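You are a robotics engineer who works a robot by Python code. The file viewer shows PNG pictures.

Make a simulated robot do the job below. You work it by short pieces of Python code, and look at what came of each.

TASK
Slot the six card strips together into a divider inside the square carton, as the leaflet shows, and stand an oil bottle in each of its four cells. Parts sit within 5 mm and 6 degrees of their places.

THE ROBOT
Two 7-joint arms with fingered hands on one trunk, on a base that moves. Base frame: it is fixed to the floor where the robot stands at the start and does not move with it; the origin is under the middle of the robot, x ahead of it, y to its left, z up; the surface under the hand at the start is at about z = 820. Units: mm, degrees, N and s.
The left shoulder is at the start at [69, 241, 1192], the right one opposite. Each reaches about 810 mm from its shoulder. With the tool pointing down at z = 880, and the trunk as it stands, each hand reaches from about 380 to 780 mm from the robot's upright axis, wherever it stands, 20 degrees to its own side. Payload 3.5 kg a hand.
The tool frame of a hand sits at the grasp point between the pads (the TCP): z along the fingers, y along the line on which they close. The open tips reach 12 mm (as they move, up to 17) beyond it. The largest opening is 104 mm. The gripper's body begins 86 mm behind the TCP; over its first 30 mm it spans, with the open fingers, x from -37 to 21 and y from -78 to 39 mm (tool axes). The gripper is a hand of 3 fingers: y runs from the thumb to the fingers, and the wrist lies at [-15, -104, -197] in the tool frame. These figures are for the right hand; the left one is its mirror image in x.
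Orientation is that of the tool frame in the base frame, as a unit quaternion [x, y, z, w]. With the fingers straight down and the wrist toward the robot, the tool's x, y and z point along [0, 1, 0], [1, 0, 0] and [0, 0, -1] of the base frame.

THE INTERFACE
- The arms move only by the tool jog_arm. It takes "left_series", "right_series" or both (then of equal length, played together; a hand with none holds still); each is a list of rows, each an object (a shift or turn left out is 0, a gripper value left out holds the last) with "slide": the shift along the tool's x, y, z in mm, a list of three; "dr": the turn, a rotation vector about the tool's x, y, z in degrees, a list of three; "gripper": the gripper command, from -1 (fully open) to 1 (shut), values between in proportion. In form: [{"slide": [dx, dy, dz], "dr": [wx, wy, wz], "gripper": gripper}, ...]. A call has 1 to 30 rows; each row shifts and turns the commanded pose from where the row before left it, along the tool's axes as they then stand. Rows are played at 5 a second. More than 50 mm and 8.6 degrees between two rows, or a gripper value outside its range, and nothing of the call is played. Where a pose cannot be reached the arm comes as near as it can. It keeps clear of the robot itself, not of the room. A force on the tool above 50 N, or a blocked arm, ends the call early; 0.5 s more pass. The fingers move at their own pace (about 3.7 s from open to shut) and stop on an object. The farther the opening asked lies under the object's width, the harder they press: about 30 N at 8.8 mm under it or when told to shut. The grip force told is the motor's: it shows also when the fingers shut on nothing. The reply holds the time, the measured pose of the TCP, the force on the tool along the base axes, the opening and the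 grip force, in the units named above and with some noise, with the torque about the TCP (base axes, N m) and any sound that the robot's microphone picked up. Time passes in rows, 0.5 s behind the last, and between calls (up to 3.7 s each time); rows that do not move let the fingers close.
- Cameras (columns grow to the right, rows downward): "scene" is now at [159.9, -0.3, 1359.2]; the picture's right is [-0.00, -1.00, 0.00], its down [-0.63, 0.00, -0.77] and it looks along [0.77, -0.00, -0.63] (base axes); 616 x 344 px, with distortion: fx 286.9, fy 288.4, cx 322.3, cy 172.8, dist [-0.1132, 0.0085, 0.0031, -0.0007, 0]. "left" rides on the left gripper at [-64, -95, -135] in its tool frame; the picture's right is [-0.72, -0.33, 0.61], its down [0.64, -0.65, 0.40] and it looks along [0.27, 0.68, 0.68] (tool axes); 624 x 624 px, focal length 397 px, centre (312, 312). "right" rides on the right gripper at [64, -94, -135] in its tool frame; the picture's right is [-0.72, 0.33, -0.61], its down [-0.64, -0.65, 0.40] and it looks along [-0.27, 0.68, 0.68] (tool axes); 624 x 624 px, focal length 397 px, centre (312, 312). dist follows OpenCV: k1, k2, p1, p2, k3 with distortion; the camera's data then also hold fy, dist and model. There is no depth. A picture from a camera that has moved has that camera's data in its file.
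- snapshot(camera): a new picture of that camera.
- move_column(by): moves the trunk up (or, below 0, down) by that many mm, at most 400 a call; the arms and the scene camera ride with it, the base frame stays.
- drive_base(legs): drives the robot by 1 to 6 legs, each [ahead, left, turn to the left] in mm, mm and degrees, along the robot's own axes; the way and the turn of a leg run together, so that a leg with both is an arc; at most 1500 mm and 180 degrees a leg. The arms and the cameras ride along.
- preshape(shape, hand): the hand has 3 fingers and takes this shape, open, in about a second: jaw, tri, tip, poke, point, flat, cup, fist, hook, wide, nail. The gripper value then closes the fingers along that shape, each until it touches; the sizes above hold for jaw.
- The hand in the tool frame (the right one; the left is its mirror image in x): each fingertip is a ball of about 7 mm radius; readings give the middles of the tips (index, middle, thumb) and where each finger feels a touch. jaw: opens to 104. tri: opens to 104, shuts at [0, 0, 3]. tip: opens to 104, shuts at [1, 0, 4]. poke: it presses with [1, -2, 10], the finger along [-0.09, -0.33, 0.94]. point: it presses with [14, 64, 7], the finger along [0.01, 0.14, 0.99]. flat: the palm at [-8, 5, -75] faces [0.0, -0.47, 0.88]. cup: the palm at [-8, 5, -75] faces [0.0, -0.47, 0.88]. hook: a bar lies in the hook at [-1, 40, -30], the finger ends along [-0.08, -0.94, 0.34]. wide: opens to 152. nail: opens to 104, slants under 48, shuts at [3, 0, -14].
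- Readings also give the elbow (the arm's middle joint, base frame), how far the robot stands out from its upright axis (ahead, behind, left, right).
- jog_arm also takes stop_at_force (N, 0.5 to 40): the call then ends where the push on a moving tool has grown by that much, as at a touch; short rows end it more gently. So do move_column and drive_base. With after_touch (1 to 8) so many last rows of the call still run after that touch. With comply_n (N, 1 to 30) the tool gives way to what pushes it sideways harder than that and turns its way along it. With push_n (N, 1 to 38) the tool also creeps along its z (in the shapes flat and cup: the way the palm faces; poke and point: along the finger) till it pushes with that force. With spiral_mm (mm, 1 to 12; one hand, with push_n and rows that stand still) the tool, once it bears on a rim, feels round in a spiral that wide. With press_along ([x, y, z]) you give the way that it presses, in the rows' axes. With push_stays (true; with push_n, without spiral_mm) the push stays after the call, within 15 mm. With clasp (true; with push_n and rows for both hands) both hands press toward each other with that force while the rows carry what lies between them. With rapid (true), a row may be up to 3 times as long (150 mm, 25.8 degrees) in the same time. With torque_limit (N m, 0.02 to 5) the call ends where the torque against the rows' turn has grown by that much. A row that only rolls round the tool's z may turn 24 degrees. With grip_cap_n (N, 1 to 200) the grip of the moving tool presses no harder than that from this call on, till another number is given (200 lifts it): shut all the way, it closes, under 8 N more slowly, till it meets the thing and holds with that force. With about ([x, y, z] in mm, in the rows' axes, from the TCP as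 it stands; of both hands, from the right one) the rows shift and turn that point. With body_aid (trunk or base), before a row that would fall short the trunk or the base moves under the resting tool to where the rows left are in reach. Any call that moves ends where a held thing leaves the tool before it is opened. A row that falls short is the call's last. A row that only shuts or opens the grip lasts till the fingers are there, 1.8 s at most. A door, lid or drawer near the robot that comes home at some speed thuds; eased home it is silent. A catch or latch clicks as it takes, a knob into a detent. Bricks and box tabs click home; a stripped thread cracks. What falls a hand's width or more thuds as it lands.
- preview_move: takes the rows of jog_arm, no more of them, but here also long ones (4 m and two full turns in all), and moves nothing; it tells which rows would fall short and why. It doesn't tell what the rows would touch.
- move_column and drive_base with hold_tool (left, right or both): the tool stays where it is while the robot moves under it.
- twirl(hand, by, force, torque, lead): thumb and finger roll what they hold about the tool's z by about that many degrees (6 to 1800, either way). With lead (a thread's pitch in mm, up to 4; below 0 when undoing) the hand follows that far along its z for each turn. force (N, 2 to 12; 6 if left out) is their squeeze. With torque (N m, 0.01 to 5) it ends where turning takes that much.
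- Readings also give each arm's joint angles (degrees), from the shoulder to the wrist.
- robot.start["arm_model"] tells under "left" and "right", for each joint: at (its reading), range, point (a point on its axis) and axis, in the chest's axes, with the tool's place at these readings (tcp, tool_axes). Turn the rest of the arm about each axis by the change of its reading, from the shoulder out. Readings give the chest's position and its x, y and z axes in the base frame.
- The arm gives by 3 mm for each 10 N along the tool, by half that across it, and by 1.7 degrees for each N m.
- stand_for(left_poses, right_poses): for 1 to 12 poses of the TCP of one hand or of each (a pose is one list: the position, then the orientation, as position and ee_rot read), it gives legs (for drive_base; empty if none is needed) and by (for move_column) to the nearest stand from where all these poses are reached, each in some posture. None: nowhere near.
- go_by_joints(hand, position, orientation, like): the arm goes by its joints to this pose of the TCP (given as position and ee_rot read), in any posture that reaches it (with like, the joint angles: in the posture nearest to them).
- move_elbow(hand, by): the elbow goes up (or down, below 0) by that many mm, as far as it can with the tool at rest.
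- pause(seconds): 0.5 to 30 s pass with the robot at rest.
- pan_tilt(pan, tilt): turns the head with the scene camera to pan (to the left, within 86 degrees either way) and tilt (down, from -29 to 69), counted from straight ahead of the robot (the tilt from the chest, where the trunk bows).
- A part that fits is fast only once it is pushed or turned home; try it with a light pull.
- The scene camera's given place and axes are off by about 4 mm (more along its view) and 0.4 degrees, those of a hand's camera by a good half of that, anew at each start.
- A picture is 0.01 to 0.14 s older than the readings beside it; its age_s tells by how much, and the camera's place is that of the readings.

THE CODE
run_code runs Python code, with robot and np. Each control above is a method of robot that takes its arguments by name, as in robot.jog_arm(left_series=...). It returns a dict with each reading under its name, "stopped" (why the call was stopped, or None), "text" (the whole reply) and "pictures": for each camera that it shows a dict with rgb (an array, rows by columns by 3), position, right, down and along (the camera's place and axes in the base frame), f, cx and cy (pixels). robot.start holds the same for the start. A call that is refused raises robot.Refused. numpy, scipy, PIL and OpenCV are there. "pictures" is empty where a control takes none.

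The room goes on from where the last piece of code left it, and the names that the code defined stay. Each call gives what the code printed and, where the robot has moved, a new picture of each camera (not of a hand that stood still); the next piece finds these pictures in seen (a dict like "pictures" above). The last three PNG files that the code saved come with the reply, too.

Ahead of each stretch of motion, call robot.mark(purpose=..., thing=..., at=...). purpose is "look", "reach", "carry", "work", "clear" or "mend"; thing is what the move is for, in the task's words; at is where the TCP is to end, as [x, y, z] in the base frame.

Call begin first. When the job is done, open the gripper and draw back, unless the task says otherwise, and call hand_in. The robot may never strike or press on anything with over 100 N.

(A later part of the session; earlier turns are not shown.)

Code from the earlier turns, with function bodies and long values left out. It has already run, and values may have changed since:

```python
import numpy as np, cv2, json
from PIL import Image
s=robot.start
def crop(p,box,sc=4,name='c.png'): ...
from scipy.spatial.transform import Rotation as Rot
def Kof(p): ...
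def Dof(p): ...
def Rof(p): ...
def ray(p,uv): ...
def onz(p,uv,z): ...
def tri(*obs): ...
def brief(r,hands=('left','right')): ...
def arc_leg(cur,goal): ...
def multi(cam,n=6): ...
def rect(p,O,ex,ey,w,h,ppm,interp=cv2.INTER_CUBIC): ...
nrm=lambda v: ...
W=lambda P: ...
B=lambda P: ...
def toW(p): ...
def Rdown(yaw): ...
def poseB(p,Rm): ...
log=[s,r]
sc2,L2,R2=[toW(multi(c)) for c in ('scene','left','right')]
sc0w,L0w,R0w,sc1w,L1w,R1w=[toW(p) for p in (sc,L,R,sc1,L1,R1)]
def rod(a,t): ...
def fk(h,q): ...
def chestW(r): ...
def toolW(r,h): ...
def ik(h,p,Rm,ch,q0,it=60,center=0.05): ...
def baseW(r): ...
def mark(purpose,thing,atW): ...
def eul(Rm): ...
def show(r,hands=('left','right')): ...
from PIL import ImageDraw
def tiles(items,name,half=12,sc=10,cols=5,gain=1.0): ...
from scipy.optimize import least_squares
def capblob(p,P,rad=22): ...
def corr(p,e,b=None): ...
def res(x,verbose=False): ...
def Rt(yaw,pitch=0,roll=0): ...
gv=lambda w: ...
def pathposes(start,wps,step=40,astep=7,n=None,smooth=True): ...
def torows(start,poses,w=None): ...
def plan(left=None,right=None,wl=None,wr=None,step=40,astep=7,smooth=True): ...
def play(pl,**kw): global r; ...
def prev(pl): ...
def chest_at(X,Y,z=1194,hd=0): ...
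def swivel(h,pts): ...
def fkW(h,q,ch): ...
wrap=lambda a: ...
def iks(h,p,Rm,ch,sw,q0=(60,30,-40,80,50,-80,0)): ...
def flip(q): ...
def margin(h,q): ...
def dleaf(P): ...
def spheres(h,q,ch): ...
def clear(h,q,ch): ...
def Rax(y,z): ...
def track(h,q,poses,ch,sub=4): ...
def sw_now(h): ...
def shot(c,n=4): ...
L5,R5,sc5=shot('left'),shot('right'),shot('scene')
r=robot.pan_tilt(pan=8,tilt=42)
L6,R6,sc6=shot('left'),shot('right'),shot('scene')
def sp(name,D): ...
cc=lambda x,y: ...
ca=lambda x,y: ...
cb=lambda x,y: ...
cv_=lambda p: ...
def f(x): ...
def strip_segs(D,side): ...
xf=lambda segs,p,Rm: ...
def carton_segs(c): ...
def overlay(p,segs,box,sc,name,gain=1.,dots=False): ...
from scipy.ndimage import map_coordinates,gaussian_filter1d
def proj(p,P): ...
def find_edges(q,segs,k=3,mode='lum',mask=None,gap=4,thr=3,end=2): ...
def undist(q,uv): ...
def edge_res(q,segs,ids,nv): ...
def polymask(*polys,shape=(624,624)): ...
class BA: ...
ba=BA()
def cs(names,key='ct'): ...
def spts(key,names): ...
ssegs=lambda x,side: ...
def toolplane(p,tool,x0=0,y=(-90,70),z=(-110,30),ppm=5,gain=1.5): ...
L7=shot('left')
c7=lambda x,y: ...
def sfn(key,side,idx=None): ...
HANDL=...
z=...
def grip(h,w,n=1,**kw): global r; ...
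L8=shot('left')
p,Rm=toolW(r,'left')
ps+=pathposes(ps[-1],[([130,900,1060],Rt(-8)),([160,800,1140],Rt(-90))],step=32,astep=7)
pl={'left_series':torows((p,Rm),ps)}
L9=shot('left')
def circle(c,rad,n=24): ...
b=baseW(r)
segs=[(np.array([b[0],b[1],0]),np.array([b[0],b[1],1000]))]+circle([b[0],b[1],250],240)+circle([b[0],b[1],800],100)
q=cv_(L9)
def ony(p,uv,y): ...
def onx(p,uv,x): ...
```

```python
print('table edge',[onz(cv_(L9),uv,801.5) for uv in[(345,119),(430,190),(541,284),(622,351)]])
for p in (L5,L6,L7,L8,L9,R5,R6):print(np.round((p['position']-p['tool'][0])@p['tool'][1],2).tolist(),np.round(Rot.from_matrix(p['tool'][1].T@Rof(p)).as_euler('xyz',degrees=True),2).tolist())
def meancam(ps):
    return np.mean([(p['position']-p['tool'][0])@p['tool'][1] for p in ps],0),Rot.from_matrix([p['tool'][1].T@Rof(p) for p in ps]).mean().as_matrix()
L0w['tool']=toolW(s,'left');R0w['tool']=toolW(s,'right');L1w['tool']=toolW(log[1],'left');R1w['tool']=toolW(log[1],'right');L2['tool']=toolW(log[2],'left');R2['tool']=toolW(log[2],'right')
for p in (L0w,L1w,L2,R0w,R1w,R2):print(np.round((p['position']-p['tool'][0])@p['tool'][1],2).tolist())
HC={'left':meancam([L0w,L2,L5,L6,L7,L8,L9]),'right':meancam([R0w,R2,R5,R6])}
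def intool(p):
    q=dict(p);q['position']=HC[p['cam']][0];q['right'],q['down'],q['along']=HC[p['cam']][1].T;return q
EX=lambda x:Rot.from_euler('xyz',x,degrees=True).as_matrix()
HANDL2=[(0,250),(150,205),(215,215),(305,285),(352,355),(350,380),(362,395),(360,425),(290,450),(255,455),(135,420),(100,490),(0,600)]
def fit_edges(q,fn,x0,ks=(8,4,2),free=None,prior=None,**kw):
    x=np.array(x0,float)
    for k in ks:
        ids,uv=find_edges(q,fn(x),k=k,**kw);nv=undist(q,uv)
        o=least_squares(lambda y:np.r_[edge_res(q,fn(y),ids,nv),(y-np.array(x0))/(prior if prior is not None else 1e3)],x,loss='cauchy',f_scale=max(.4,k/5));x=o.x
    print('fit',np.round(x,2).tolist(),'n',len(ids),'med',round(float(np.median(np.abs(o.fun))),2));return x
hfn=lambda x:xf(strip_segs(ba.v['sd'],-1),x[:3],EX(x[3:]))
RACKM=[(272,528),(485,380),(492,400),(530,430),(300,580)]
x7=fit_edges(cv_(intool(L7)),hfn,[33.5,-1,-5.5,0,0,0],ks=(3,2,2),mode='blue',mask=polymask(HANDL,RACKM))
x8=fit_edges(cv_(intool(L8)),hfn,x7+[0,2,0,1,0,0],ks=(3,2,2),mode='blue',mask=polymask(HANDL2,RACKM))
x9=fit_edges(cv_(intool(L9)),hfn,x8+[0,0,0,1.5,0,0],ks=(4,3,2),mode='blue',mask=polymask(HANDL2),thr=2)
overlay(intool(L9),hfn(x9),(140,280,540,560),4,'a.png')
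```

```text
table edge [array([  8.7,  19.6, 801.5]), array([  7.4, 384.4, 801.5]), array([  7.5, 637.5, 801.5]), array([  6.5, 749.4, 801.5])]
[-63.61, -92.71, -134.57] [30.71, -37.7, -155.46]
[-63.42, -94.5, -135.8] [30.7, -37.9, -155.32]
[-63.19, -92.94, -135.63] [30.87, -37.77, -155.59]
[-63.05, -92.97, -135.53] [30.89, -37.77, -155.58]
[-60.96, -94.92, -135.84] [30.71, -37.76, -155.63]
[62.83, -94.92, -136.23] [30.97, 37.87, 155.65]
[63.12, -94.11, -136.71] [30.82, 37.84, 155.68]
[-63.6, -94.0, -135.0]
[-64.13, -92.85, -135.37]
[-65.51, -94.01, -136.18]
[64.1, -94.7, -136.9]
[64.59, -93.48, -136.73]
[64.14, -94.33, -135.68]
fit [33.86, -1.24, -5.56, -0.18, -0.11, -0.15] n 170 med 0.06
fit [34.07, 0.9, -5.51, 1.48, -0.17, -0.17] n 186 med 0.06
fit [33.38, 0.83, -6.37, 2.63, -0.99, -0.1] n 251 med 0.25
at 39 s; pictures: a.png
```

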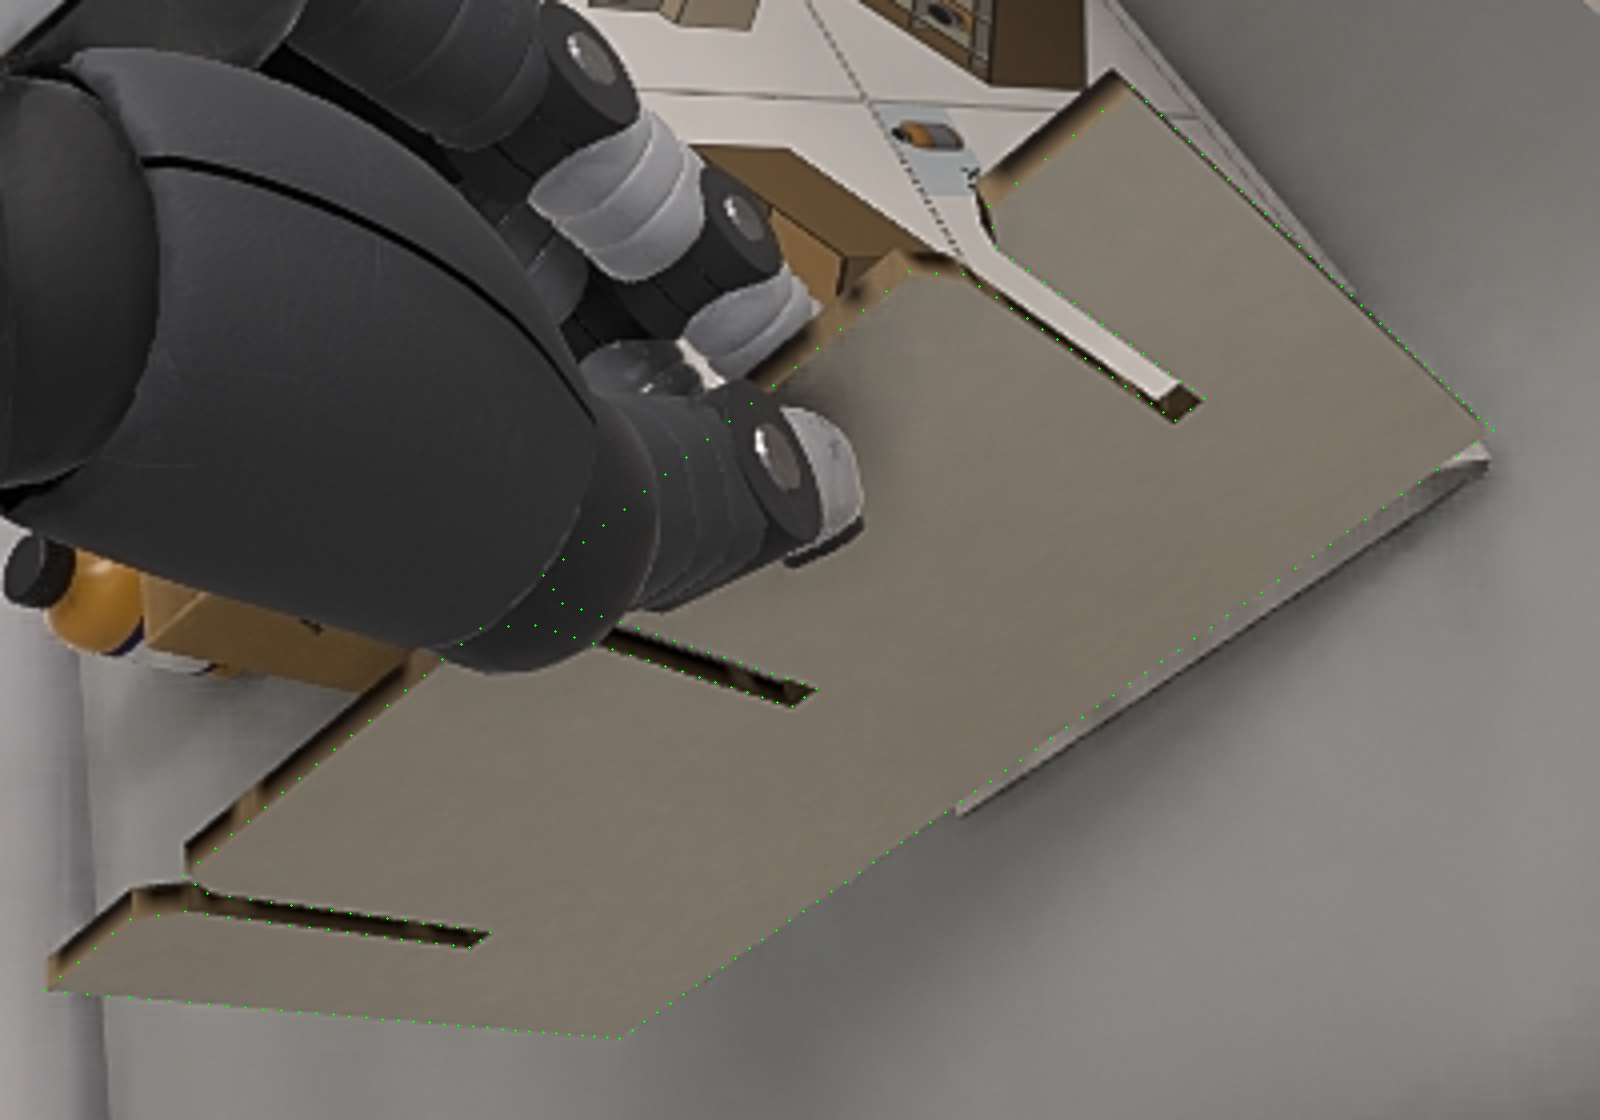

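```python
def find_edges(q,segs,k=3,mode='lum',mask=None,gap=4,thr=3,end=2,pol=None):
    im=q['rgb'].astype(float);ch=im.mean(2) if mode=='lum' else (im[...,0]-im[...,2]) if mode=='sat' else im[...,0] if mode=='red' else im[...,2]
    ids=[];uvs=[];ss=np.arange(-k-2,k+2.01,.25);segs=np.array(segs)
    if isinstance(pol,str):
        N=nrm(np.cross(segs[:,0],segs[:,1]).sum(0));pol=[]
        for a,b in segs:
            o=nrm(np.cross(b-a,N));vd=nrm(q['position']-(a+b)/2);wpx=4*(o@vd)*q['f']/np.linalg.norm(q['position']-a)
            pol.append(o if wpx>.3 else None)
    for i,(a,b) in enumerate(segs):
        P=np.linspace(a,b,400);P=P[(P-q['position'])@q['along']>20]
        if len(P)<5:continue
        U=proj(q,P);d=np.r_[0,np.cumsum(np.linalg.norm(np.diff(U,axis=0),axis=1))]
        if d[-1]<2*end+1:continue
        for x in np.linspace(end,d[-1]-end,min(400,max(1,int(d[-1]/gap)))):
            j=min(len(U)-2,np.searchsorted(d,x));u=U[j];t=nrm(U[j+1]-U[j]);n=np.array([-t[1],t[0]])
            if not(5<u[0]<ch.shape[1]-5 and 5<u[1]<ch.shape[0]-5):continue
            if mask is not None and (mask(P[j],u) if callable(mask) else mask[int(u[1]),int(u[0])]):continue
            G=u+ss[:,None,None]*n+np.array([-1,0,1])[None,:,None]*t-.5
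            g=gaussian_filter1d(map_coordinates(ch,[G[...,1],G[...,0]],order=1).mean(1),2,order=1)*4
            g=np.abs(g) if pol is None or pol[i] is None else -g*np.sign((proj(q,P[j]+pol[i])[0]-u)@n)   # pol points to the darker side
            m=8+np.argmax(g[8:-8])
            if g[m]<thr or g[m]<g[m-1] or g[m]<g[m+1]:continue
            ids.append(i);uvs.append(u+n*(ss[m]+.125*(g[m-1]-g[m+1])/(g[m-1]-2*g[m]+g[m+1]-1e-9)))
    return np.array(ids,int),np.array(uvs).reshape(-1,2)
x9=fit_edges(cv_(intool(L9)),hfn,x8+[0,0,0,.8,0,0],ks=(3,2,2),mode='blue',mask=polymask(HANDL2),thr=2,pol='face')
x6=fit_edges(cv_(intool(L6)),hfn,[21.7,-8.2,86.2,0,0,0],ks=(5,3,2),mode='blue',mask=polymask([(365,534),(549,417),(556,428),(585,460),(385,575)]),pol='face')
def toolcam(p):
    Rm=Rof(p)@HC[p['cam']][1].T;U,_,Vt=np.linalg.svd(Rm);Rm=U@Vt;return p['position']-Rm@HC[p['cam']][0],Rm
for p,x in((L6,x6),(L7,x7)):
    for P,Rm in(p['tool'],toolcam(p)):print(np.round(P+Rm@x[:3],2).tolist(),np.round(eul(Rm@EX(x[3:])),2).tolist())
for bx,by in((-200,380),(-195,400),(-195,430)):
  ch=chest_at(bx,by);ch=(ch[0]+[6,0,0],ch[1])
  for p in([395,462,1045],[395,462,910],[395,397,910],[395,527,910]):
    print(bx,by,p,[(sw,int(q[3]),int(margin('left',q)),clear('left',q,ch)['fore'],int(fkW('left',q,ch)[2][3,2])) for sw in(55,80,100,115) for q,e in[iks('left',np.array(p),Rt(-90.8,-2.2),ch,sw)] if e<.1])
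```

```text
fit [33.83, 1.3, -5.52, 2.7, -0.81, -0.19] n 257 med 0.13
fit [21.75, -8.45, 86.36, -0.12, -0.09, 0.34] n 152 med 0.07
[128.51, 960.08, 924.54] [-0.26, -0.12, -0.09]
[127.88, 960.11, 924.94] [-0.43, -0.09, 0.01]
[129.17, 960.24, 924.24] [-0.34, -0.1, 0.03]
[130.08, 960.19, 924.31] [-0.36, -0.14, -0.04]
-200 380 [395, 462, 1045] [(55, 54, 25, 70, 1154), (80, 54, 37, 100, 1197), (100, 54, 28, 125, 1234), (115, 54, 12, 139, 1260)]
-200 380 [395, 462, 910] [(55, 51, 35, -16, 1088), (80, 51, 42, 7, 1128), (100, 51, 30, 26, 1162), (115, 51, 14, 39, 1186)]
-200 380 [395, 397, 910] [(55, 45, 29, -11, 1096), (80, 45, 33, 8, 1130), (100, 45, 31, 25, 1160), (115, 45, 14, 37, 1181)]
-200 380 [395, 527, 910] [(55, 52, 31, -16, 1087), (80, 52, 42, 6, 1127), (100, 52, 29, 25, 1162), (115, 52, 13, 37, 1187)]
-195 400 [395, 462, 1045] [(55, 55, 26, 67, 1152), (80, 55, 38, 99, 1196), (100, 55, 28, 125, 1234), (115, 55, 13, 141, 1262)]
-195 400 [395, 462, 910] [(55, 53, 37, -17, 1086), (80, 53, 41, 7, 1127), (100, 53, 31, 27, 1162), (115, 53, 14, 40, 1188)]
-195 400 [395, 397, 910] [(55, 46, 28, -12, 1096), (80, 46, 31, 9, 1130), (100, 46, 30, 26, 1160), (115, 46, 14, 38, 1181)]
-195 400 [395, 527, 910] [(55, 55, 33, -18, 1083), (80, 55, 44, 6, 1126), (100, 55, 30, 26, 1163), (115, 55, 14, 40, 1190)]
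-195 430 [395, 462, 1045] [(55, 53, 28, 68, 1156), (80, 53, 37, 99, 1197), (100, 53, 29, 124, 1233), (115, 53, 13, 140, 1259)]
-195 430 [395, 462, 910] [(55, 50, 33, -15, 1090), (80, 50, 36, 7, 1128), (100, 50, 32, 27, 1161), (115, 50, 15, 40, 1185)]
-195 430 [395, 397, 910] [(55, 40, 22, -7, 1104), (80, 40, 25, 10, 1132), (100, 40, 25, 25, 1157), (115, 40, 14, 35, 1175)]
-195 430 [395, 527, 910] [(55, 54, 35, -18, 1084), (80, 54, 45, 6, 1126), (100, 54, 31, 27, 1163), (115, 54, 14, 40, 1190)]
at 39 s; pictures: none, as the robot has not moved
```

```python
r=robot.drive_base(legs=[arc_leg(baseW(r),[-195,420,0])]);show(r);print(sw_now('left'))
```

```text
t 40.6 stopped None base [-191.1  421.6    0.6] chest [-139.9  420.5 1192.9] bow 7.9
  left [ 262.9  769.  1139.4] ypr [-89.6  -0.2   0.1] F [ 1.   0.2 -0.1] T [ 21.   34.1 -10. ] w 0.1 gf 15.1 q [84.2, 57.4, -38.0, 81.5, 112.5, -111.5, -54.8] elb [  54.5  904.2 1173.2]
  right [ 348.2  155.1 1059.7] ypr [60.2  0.2 -0.1] F [-1.1 -0.5 -0.4] T [ -2.  -22.3 -10. ] w 103.7 gf 0.2 q [69.4, 45.1, -30.9, 89.7, 84.8, -93.2, -27.1] elb [  88.6  -23.5 1106.4]
   left_touch [[-7.4, 3.0, 3.7], [10.3, 3.3, 3.3], [-1.2, -1.6, 3.4]]
52.5
at 41 s; pictures: scene, right, left
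```

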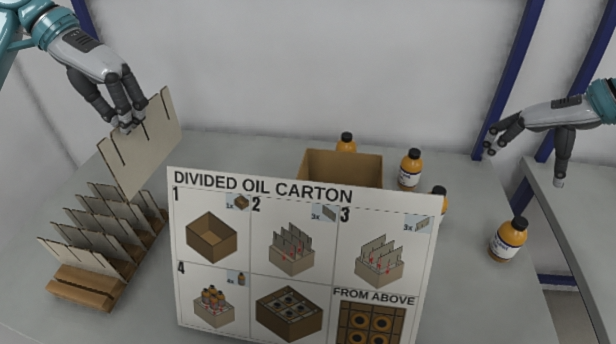

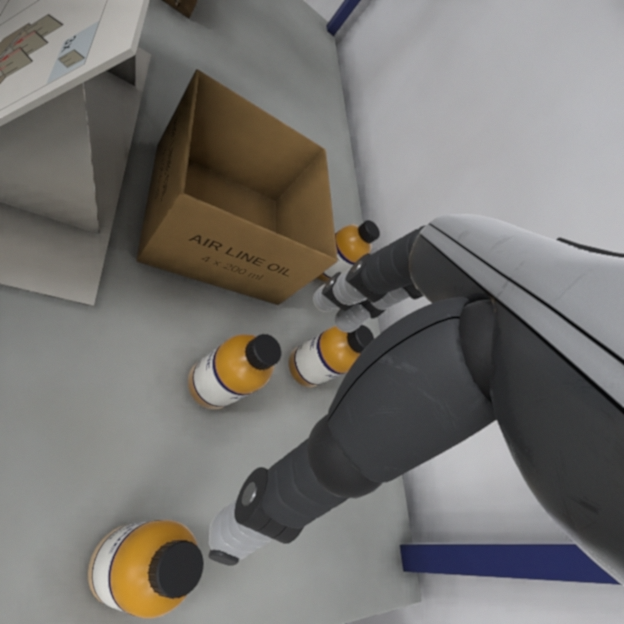

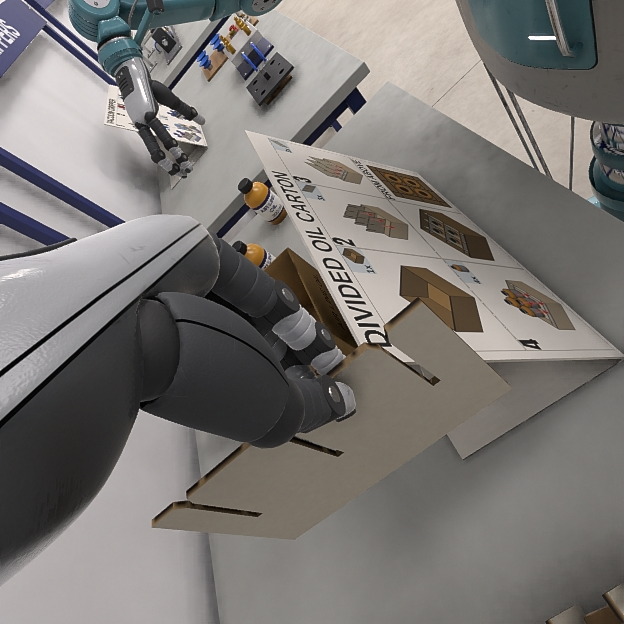

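```python
R10=shot('right');L10=shot('left');sc10=shot('scene')
def tool_for(sp_,sR,xh):
    Rm=sR@EX(xh[3:]).T;return np.array(sp_,float)-Rm@xh[:3],Rm
def clr(h):print(h,'swivel',sw_now(h),clear(h,r[h+'_joint angles'],chestW(r)))
tp,tR=tool_for([429.3,462.3,1045],Rt(-90.8),x9)
play(plan(left=[([385,765,1110],tR),([396,680,1075],tR),(tp,tR)],step=35));clr('left')
r=robot.move_elbow(hand='left',by=float(1240-r['left_elbow'][2]));show(r,['left']);clr('left')
```

```text
t 43.8 stopped None base [-190.7  421.4    0.6] chest [-140.2  420.6 1193.1] bow 7.9
  left [ 394.8  464.5 1038.4] ypr [-91.   -2.4   0.7] F [ 1.2 -0.  -0.5] T [-13.8  -3.3 -30. ] w 0.1 gf 15.5 q [87.6, 13.1, -56.2, 55.3, 94.5, -85.0, -53.0] elb [ 173.8  706.8 1153.2]
   left_touch [[-7.6, 2.5, 4.1], [10.2, 2.6, 3.0], [-1.3, -0.6, 3.1]]
   left joints allow a turn about the tool's z of [20.0, -180.0]
left swivel 57.4 {'upper': 72, 'fore': 65, 'wrist': 179, 'hand': 113, 'cam': 104, 'fing': 117}
t 45.3 stopped None base [-190.7  421.4    0.6] chest [-140.5  420.5 1193.3] bow 7.9
  left [ 396.3  464.2 1039.7] ypr [-91.   -2.5   0.9] F [-0.2 -0.2 -0.5] T [-11.8  19.   20. ] w 0.1 gf 15.0 q [108.0, 16.7, -103.0, 55.0, 137.8, -65.5, -63.0] elb [ 169.1  723.  1238. ]
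   left_touch [[-6.6, 3.0, 4.7], [10.5, 3.1, 2.5], [-0.6, -1.5, 3.0]]
left swivel 103.3 {'upper': 142, 'fore': 123, 'wrist': 179, 'hand': 114, 'cam': 105, 'fing': 118}
at 45 s; pictures: scene, left
```

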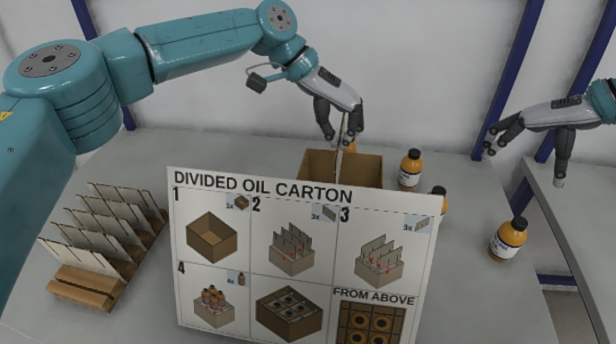

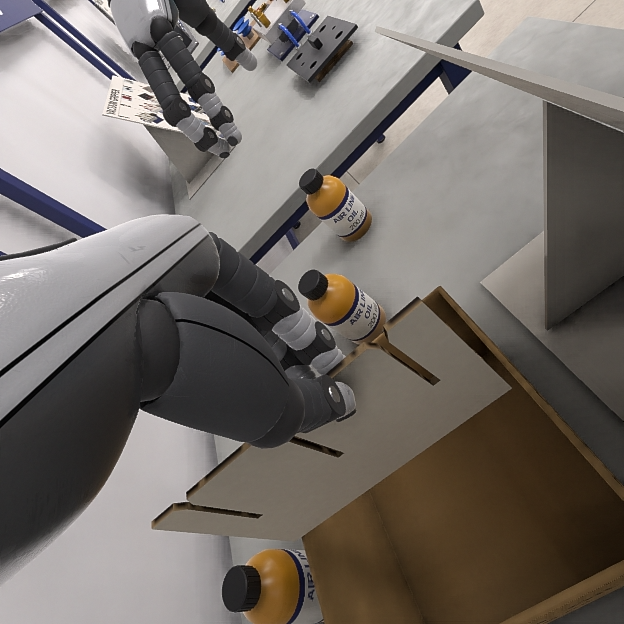

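```python
L11,R11,sc11=shot('left'),shot('right'),shot('scene')
x11=fit_edges(cv_(intool(L11)),hfn,x9,ks=(3,2,2),mode='blue',mask=polymask(HANDL2),thr=2,pol='face')
def held_W(p,x):
    P,Rm=toolcam(p);Q=Rm@EX(x[3:]);return np.r_[P+Rm@x[:3],eul(Q)]
h11=held_W(L11,x11);print(h11)
overlay(L11,list(carton_segs(ba.v['ct']).values())+list(ssegs(h11,-1)),(280,270,624,624),4,'a.png',1.4)
overlay(R11,list(carton_segs(ba.v['ct']).values())+list(ssegs(h11,1)),(130,0,450,320),4,'b.png',1.4)
overlay(sc11,list(carton_segs(ba.v['ct']).values())+list(ssegs(h11,1)),(280,90,400,200),10,'c.png',1.4)
```

```text
fit [33.69, 0.84, -6.15, 2.88, -0.91, -0.54] n 267 med 0.12
[ 429.4  465.1 1045.6  -90.3    0.3    0. ]
at 45 s; pictures: a.png, b.png, c.png
```

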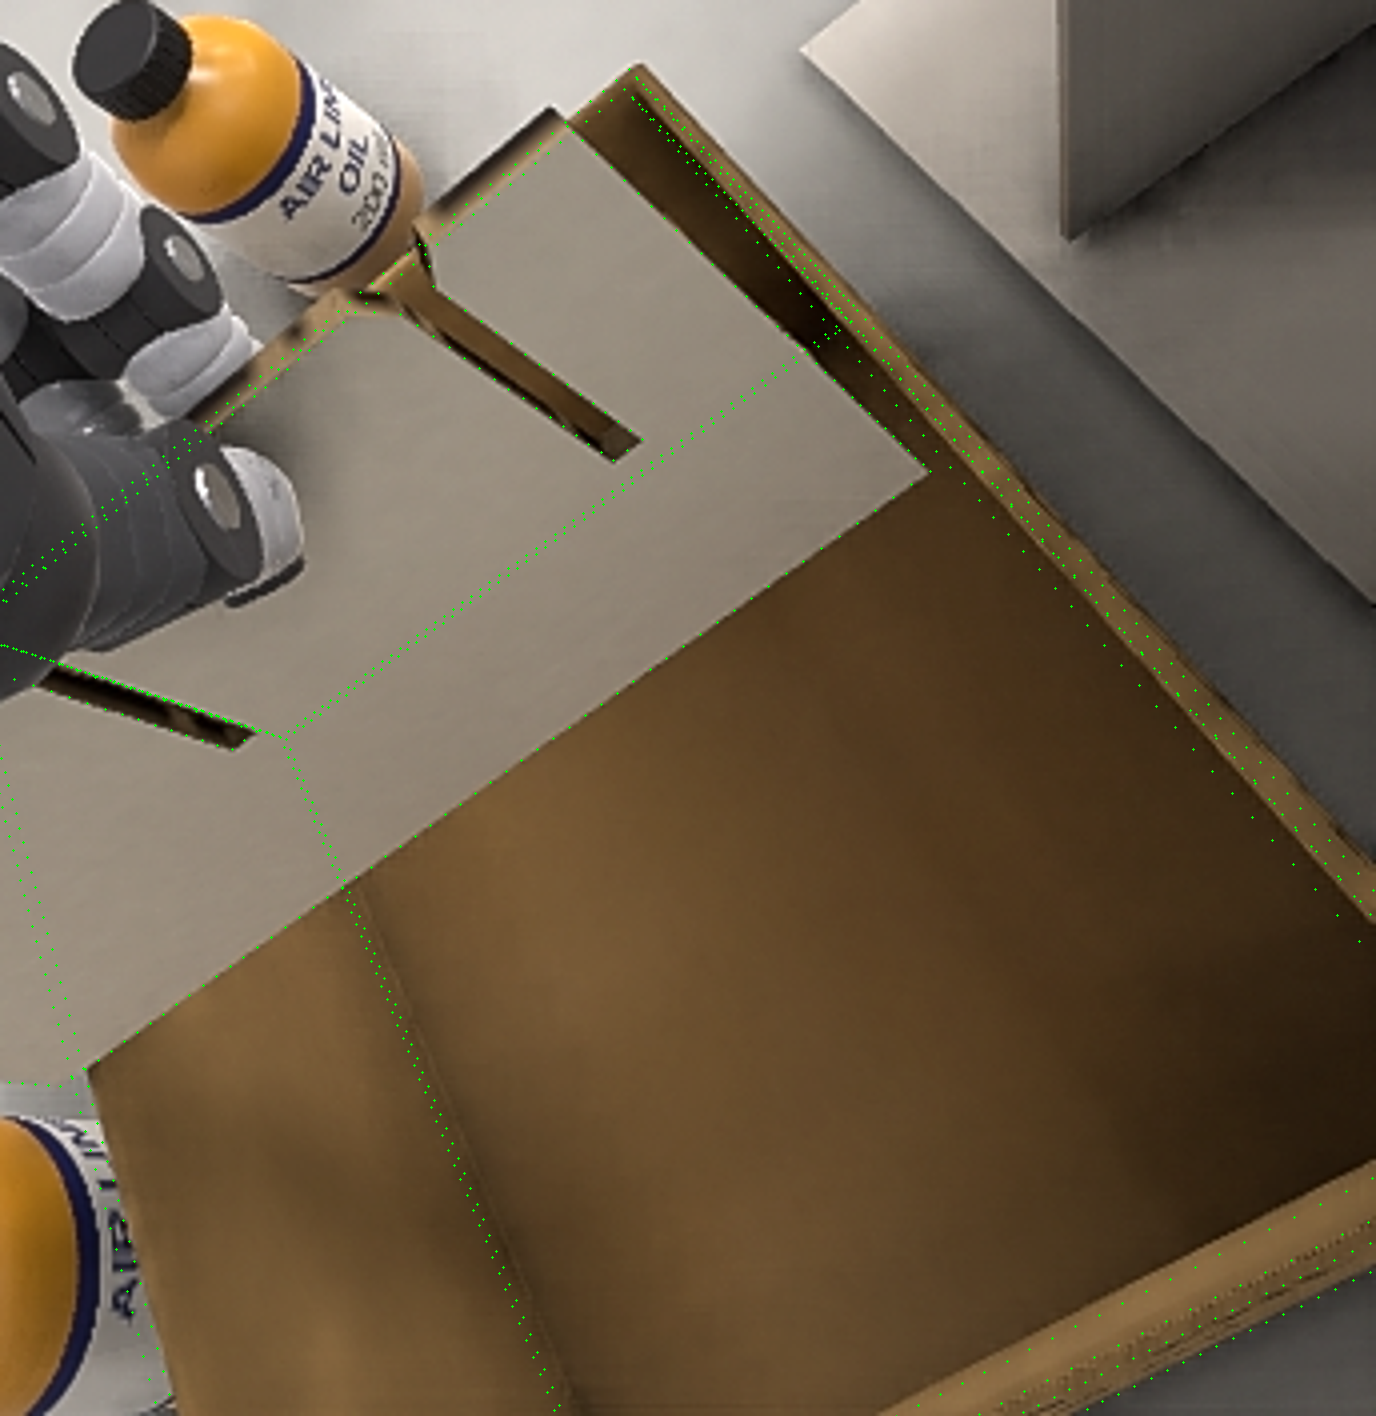

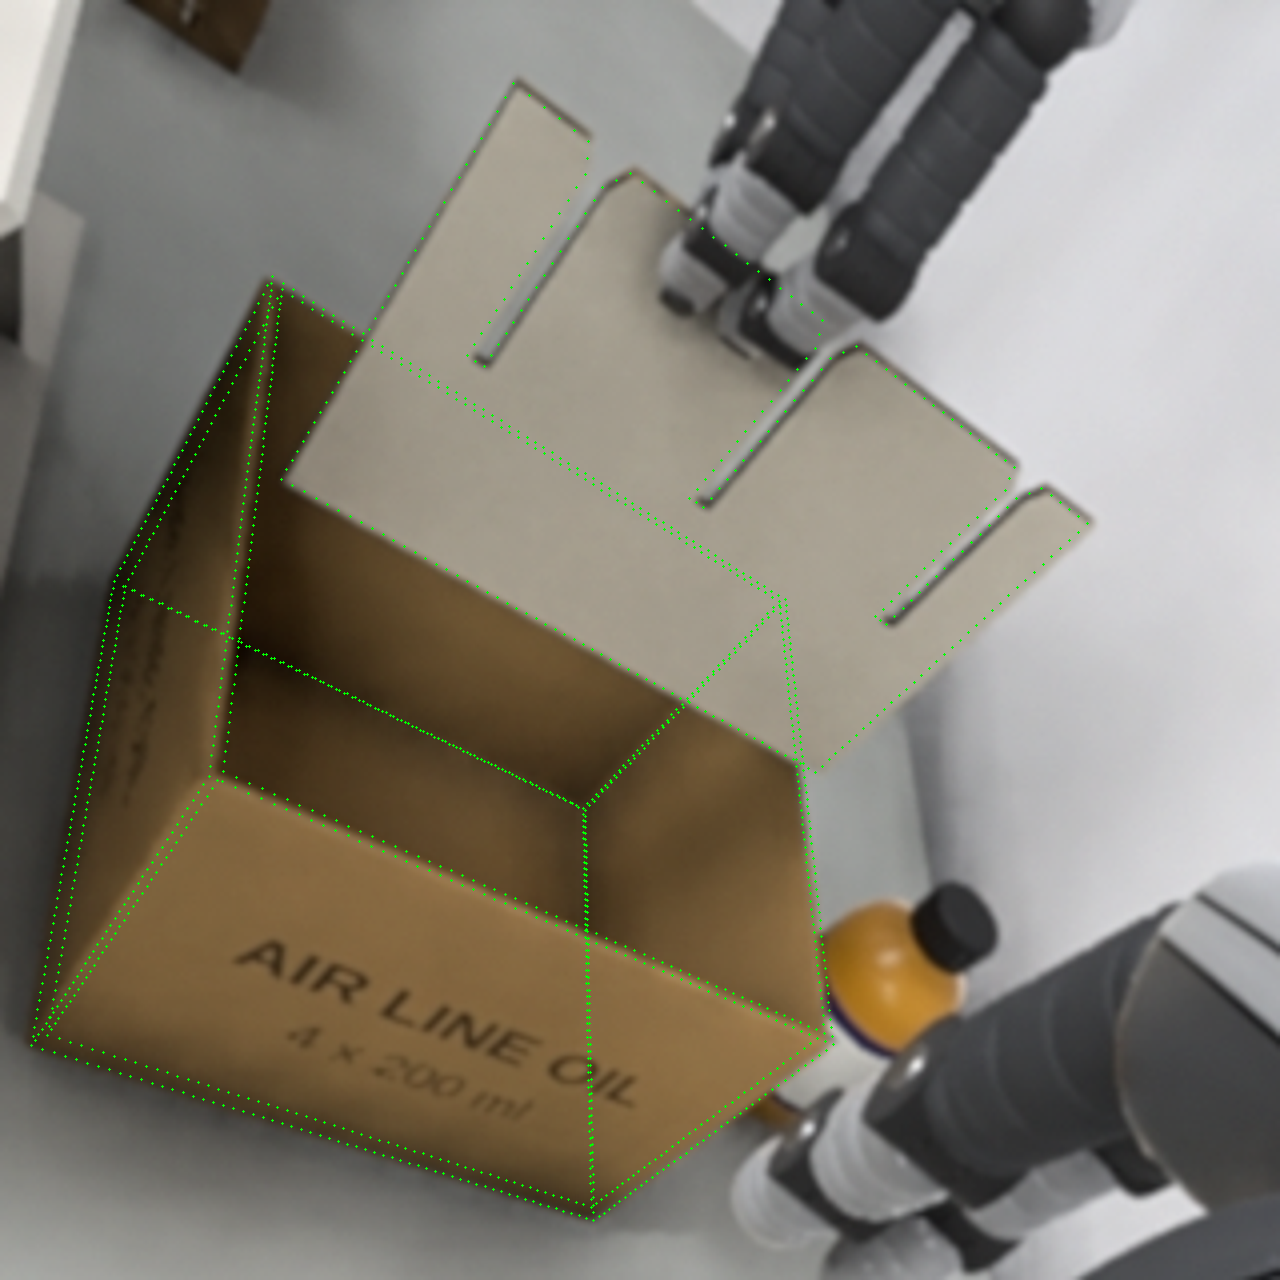

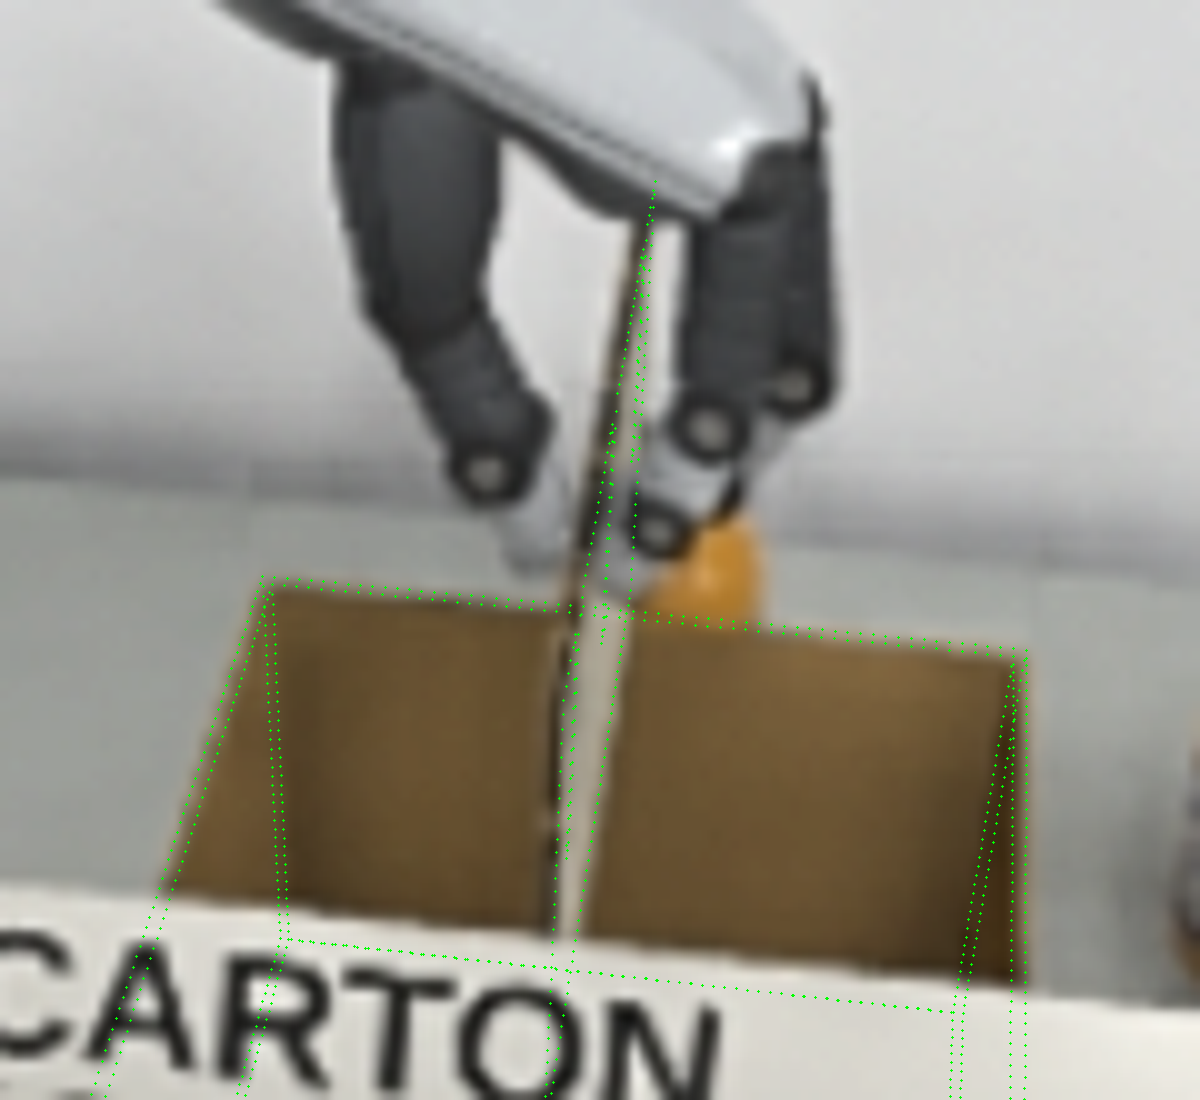

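```python
VS=(.9,.9,.6,.1,.1,.1)
for n in ba.views:ba.pr['v'+n]=(np.zeros(6),np.array(VS))
ba.par('st2',[0,0,0],[2,2,.2])
for n in('L11','R11','sc11','R10','sc10'):ba.view(n,globals()[n],'st2',VS)
def stripmask(q,x,grow=3,D=None):
    D=ba.v['sd'];P=np.array([sp(('c',a,b,c),D) for a in(-1,1) for b in(0,1) for c in(-1,1)])@Rt(*x[3:]).T+x[:3]
    m=np.zeros(q['rgb'].shape[:2],np.uint8);cv2.fillConvexPoly(m,cv2.convexHull(np.round(proj(q,P)).astype(np.int32)),1)
    return cv2.dilate(m,np.ones((2*grow+1,2*grow+1),np.uint8))>0
HANDR=[(310,290),(350,258),(415,225),(450,208),(624,245),(624,624),(490,430),(370,500),(230,575),(200,530),(300,430),(340,370),(335,335)]
INW={'N':[1,0,0],'F':[-1,0,0],'L':[0,-1,0],'R':[0,1,0]}
def cpol(names):return [np.array(INW[n[2]],float) if n[:2]=='it' else None for n in names.split()]
ba.par('h11',h11)
mL=stripmask(cv_(L11),h11)|polymask(HANDL2);mR=stripmask(cv_(R11),h11)|polymask(HANDR,[(333,220),(380,220),(380,280),(333,280)],[(312,268),(340,262),(340,290),(312,290)])
new=[ba.edges('L11',sfn('h11',-1),['h11','sd'],mode='blue',k=2,mask=polymask(HANDL2),pol='face'),
ba.edges('R11',sfn('h11',1,[0,3,5,9,11,15,17,20,21]),['h11','sd'],mode='blue',k=3,mask=polymask([(290,40),(340,0),(420,0),(345,100),(290,85)]),pol=None,sig=2.5),
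ba.edges('L11',cs('otF otR otN'),['ct'],mode='sat',k=4,mask=mL),
ba.edges('L11',cs('itN itL'),['ct'],mode='red',k=4,mask=mL,pol=cpol('itN itL')),
ba.edges('R11',cs('otL otF obR obN ovNL ovFR'),['ct'],mode='sat',mask=mR),
ba.edges('R10',cs('otL otF obR obN ovNL ovFR'),['ct'],mode='sat',mask=mR&~stripmask(cv_(R11),h11)),
ba.edges('sc10',cs('otL otR otF'),['ct'],mode='sat',k=2,mask=polymask([(160,163),(440,195),(440,344),(160,344)],[(332,130),(360,130),(360,160),(332,160)]))]
ba.solve();[ba.find(T,2) for T in new];ba.solve();ba.rep('left','right','scene','st2','ct','sd','h11','vL11','vR11');ba.stat(new)
def rel_ct(x,ct=None):
    ct=ba.v['ct'] if ct is None else ct
    Z=Rot.from_euler('z',ct[2],degrees=True).as_matrix();P=np.array([sp(('c',a,b,0),ba.v['sd']) for b in(0,1) for a in(-1,1)])@Rt(*x[3:]).T+x[:3]
    print('corners in carton (slotted -,+ ; plain -,+):',np.round((P-[ct[0],ct[1],ct[4]])@Z,1).tolist(),'inner half',round(ct[3]/2-ct[6],2))
rel_ct(ba.v['h11'])
```

```text
left [-0.45, -0.35, -2.6, -0.12, -0.06, -0.1] +- [1.26, 1.19, 1.4, 0.12, 0.11, 0.11]
right [-0.65, 0.29, 0.62, -0.05, 0.16, -0.33] +- [1.33, 1.37, 1.5, 0.13, 0.11, 0.12]
scene [0.98, -0.72, 3.26, 0.02, -0.01, 0.15] +- [2.02, 2.01, 1.86, 0.14, 0.14, 0.12]
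st2 [-0.02, 0.58, -0.03] +- [0.97, 0.94, 0.14]
ct [428.43, 460.34, -0.78, 186.02, 925.12, 801.69, 0.23] +- [1.09, 1.05, 0.18, 0.52, 1.86, 1.99, 0.11]
sd [178.54, 111.39, 4.1, 65.59, 4.55, 10.63, 6.0, 55.91] +- [0.57, 0.63, 0.16, 0.22, 0.09, 0.19, 0.24, 0.3]
h11 [429.28, 465.16, 1045.4, -90.46, 0.4, -0.02] +- [1.13, 1.12, 1.74, 0.2, 0.2, 0.16]
vL11 [-0.34, -0.12, -0.37, 0.02, 0.04, 0.01] +- [0.81, 0.82, 0.58, 0.09, 0.09, 0.09]
vR11 [-0.05, -0.12, -0.2, 0.01, 0.05, -0.06] +- [0.73, 0.73, 0.53, 0.08, 0.08, 0.09]
[('L11', 265, 0.13), ('R11', 117, 0.74), ('L11', 76, 0.34), ('L11', 101, 0.12), ('R11', 105, 0.22), ('R10', 147, 0.18), ('sc10', 27, 0.31)]
corners in carton (slotted -,+ ; plain -,+): [[-88.5, 4.3, 120.3], [90.1, 5.3, 120.3], [-88.5, 5.1, 8.9], [90.0, 6.1, 8.9]] inner half 92.78
at 45 s; pictures: none, as the robot has not moved
```

```python
def cpol(names):return [np.array(INW[n[2]],float)*(1 if n[:2]=='it' else -1) if n[:2] in('it','ot') else None for n in names.split()]
new[2]['kw']['pol']=cpol('otF otR otN');ba.v['ct'][6]=3
ba.find(new[2],6);ba.find(new[3],6);ba.solve(it=12);[ba.find(T,3) for T in new];ba.solve(it=10)
ba.rep('left','right','scene','st2','ct','sd','h11','vL11','vR11');ba.stat(new);rel_ct(ba.v['h11'])
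def ovl(n,segs,box,sc,name,gain=1.4,terms=()):
    q=ba.cam(n) if isinstance(n,str) else n;im=Image.fromarray(np.clip(q['rgb']*gain,0,255).astype(np.uint8)).crop(box);im=im.resize((int(im.width*sc),int(im.height*sc)),Image.BICUBIC);d=ImageDraw.Draw(im)
    for a,b in segs:
        P=np.linspace(a,b,max(3,int(np.linalg.norm(b-a)/3)));P=P[(P-q['position'])@q['along']>10]
        if len(P):
            for u in (proj(q,P)-box[:2])*sc:d.ellipse([u[0]-1,u[1]-1,u[0]+1,u[1]+1],fill=(0,255,0))
    for T in terms:
        if T['n']==n:
            for u in (T['uv']-box[:2])*sc:d.ellipse([u[0]-1,u[1]-1,u[0]+1,u[1]+1],fill=(255,0,0))
    im.save(name)
ovl('L11',cs('otF otR otN otL itN itL itF itR')(ba.v)+list(ssegs(ba.v['h11'],-1)),(280,270,624,624),4,'a.png',terms=new)
ovl('R11',cs('otF otR otN otL obR obN ovNL ovFR')(ba.v)+list(ssegs(ba.v['h11'],1)),(130,0,450,320),4,'b.png',terms=new)
```

```text
left [-1.29, 1.23, -0.19, -0.04, -0.12, -0.04] +- [1.26, 1.16, 1.38, 0.12, 0.11, 0.1]
right [0.5, 0.54, 0.21, 0.07, -0.04, -0.27] +- [1.33, 1.37, 1.47, 0.13, 0.11, 0.12]
scene [-0.37, -0.59, 3.21, 0.03, -0.05, 0.2] +- [2.01, 2.01, 1.85, 0.14, 0.14, 0.12]
st2 [0.91, 0.37, -0.01] +- [0.97, 0.94, 0.13]
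ct [428.32, 462.44, -0.78, 186.97, 924.74, 800.88, 4.36] +- [1.09, 1.05, 0.17, 0.51, 1.84, 1.97, 0.11]
sd [176.8, 109.91, 4.01, 64.96, 4.49, 10.53, 5.95, 55.28] +- [0.53, 0.55, 0.15, 0.2, 0.09, 0.19, 0.24, 0.28]
h11 [431.66, 464.8, 1045.04, -90.62, 0.36, 0.01] +- [1.13, 1.1, 1.71, 0.2, 0.19, 0.15]
vL11 [-0.08, 0.14, -0.04, 0.04, 0.01, 0.08] +- [0.79, 0.81, 0.57, 0.09, 0.09, 0.09]
vR11 [0.25, 0.0, -0.03, 0.04, -0.04, 0.01] +- [0.73, 0.73, 0.53, 0.08, 0.08, 0.09]
[('L11', 267, 0.11), ('R11', 139, 0.55), ('L11', 90, 0.22), ('L11', 99, 0.07), ('R11', 105, 0.23), ('R10', 149, 0.18), ('sc10', 27, 0.17)]
corners in carton (slotted -,+ ; plain -,+): [[-85.1, 2.2, 120.3], [91.7, 2.6, 120.3], [-85.1, 2.8, 10.4], [91.7, 3.3, 10.4]] inner half 89.13
at 45 s; pictures: a.png, b.png
```

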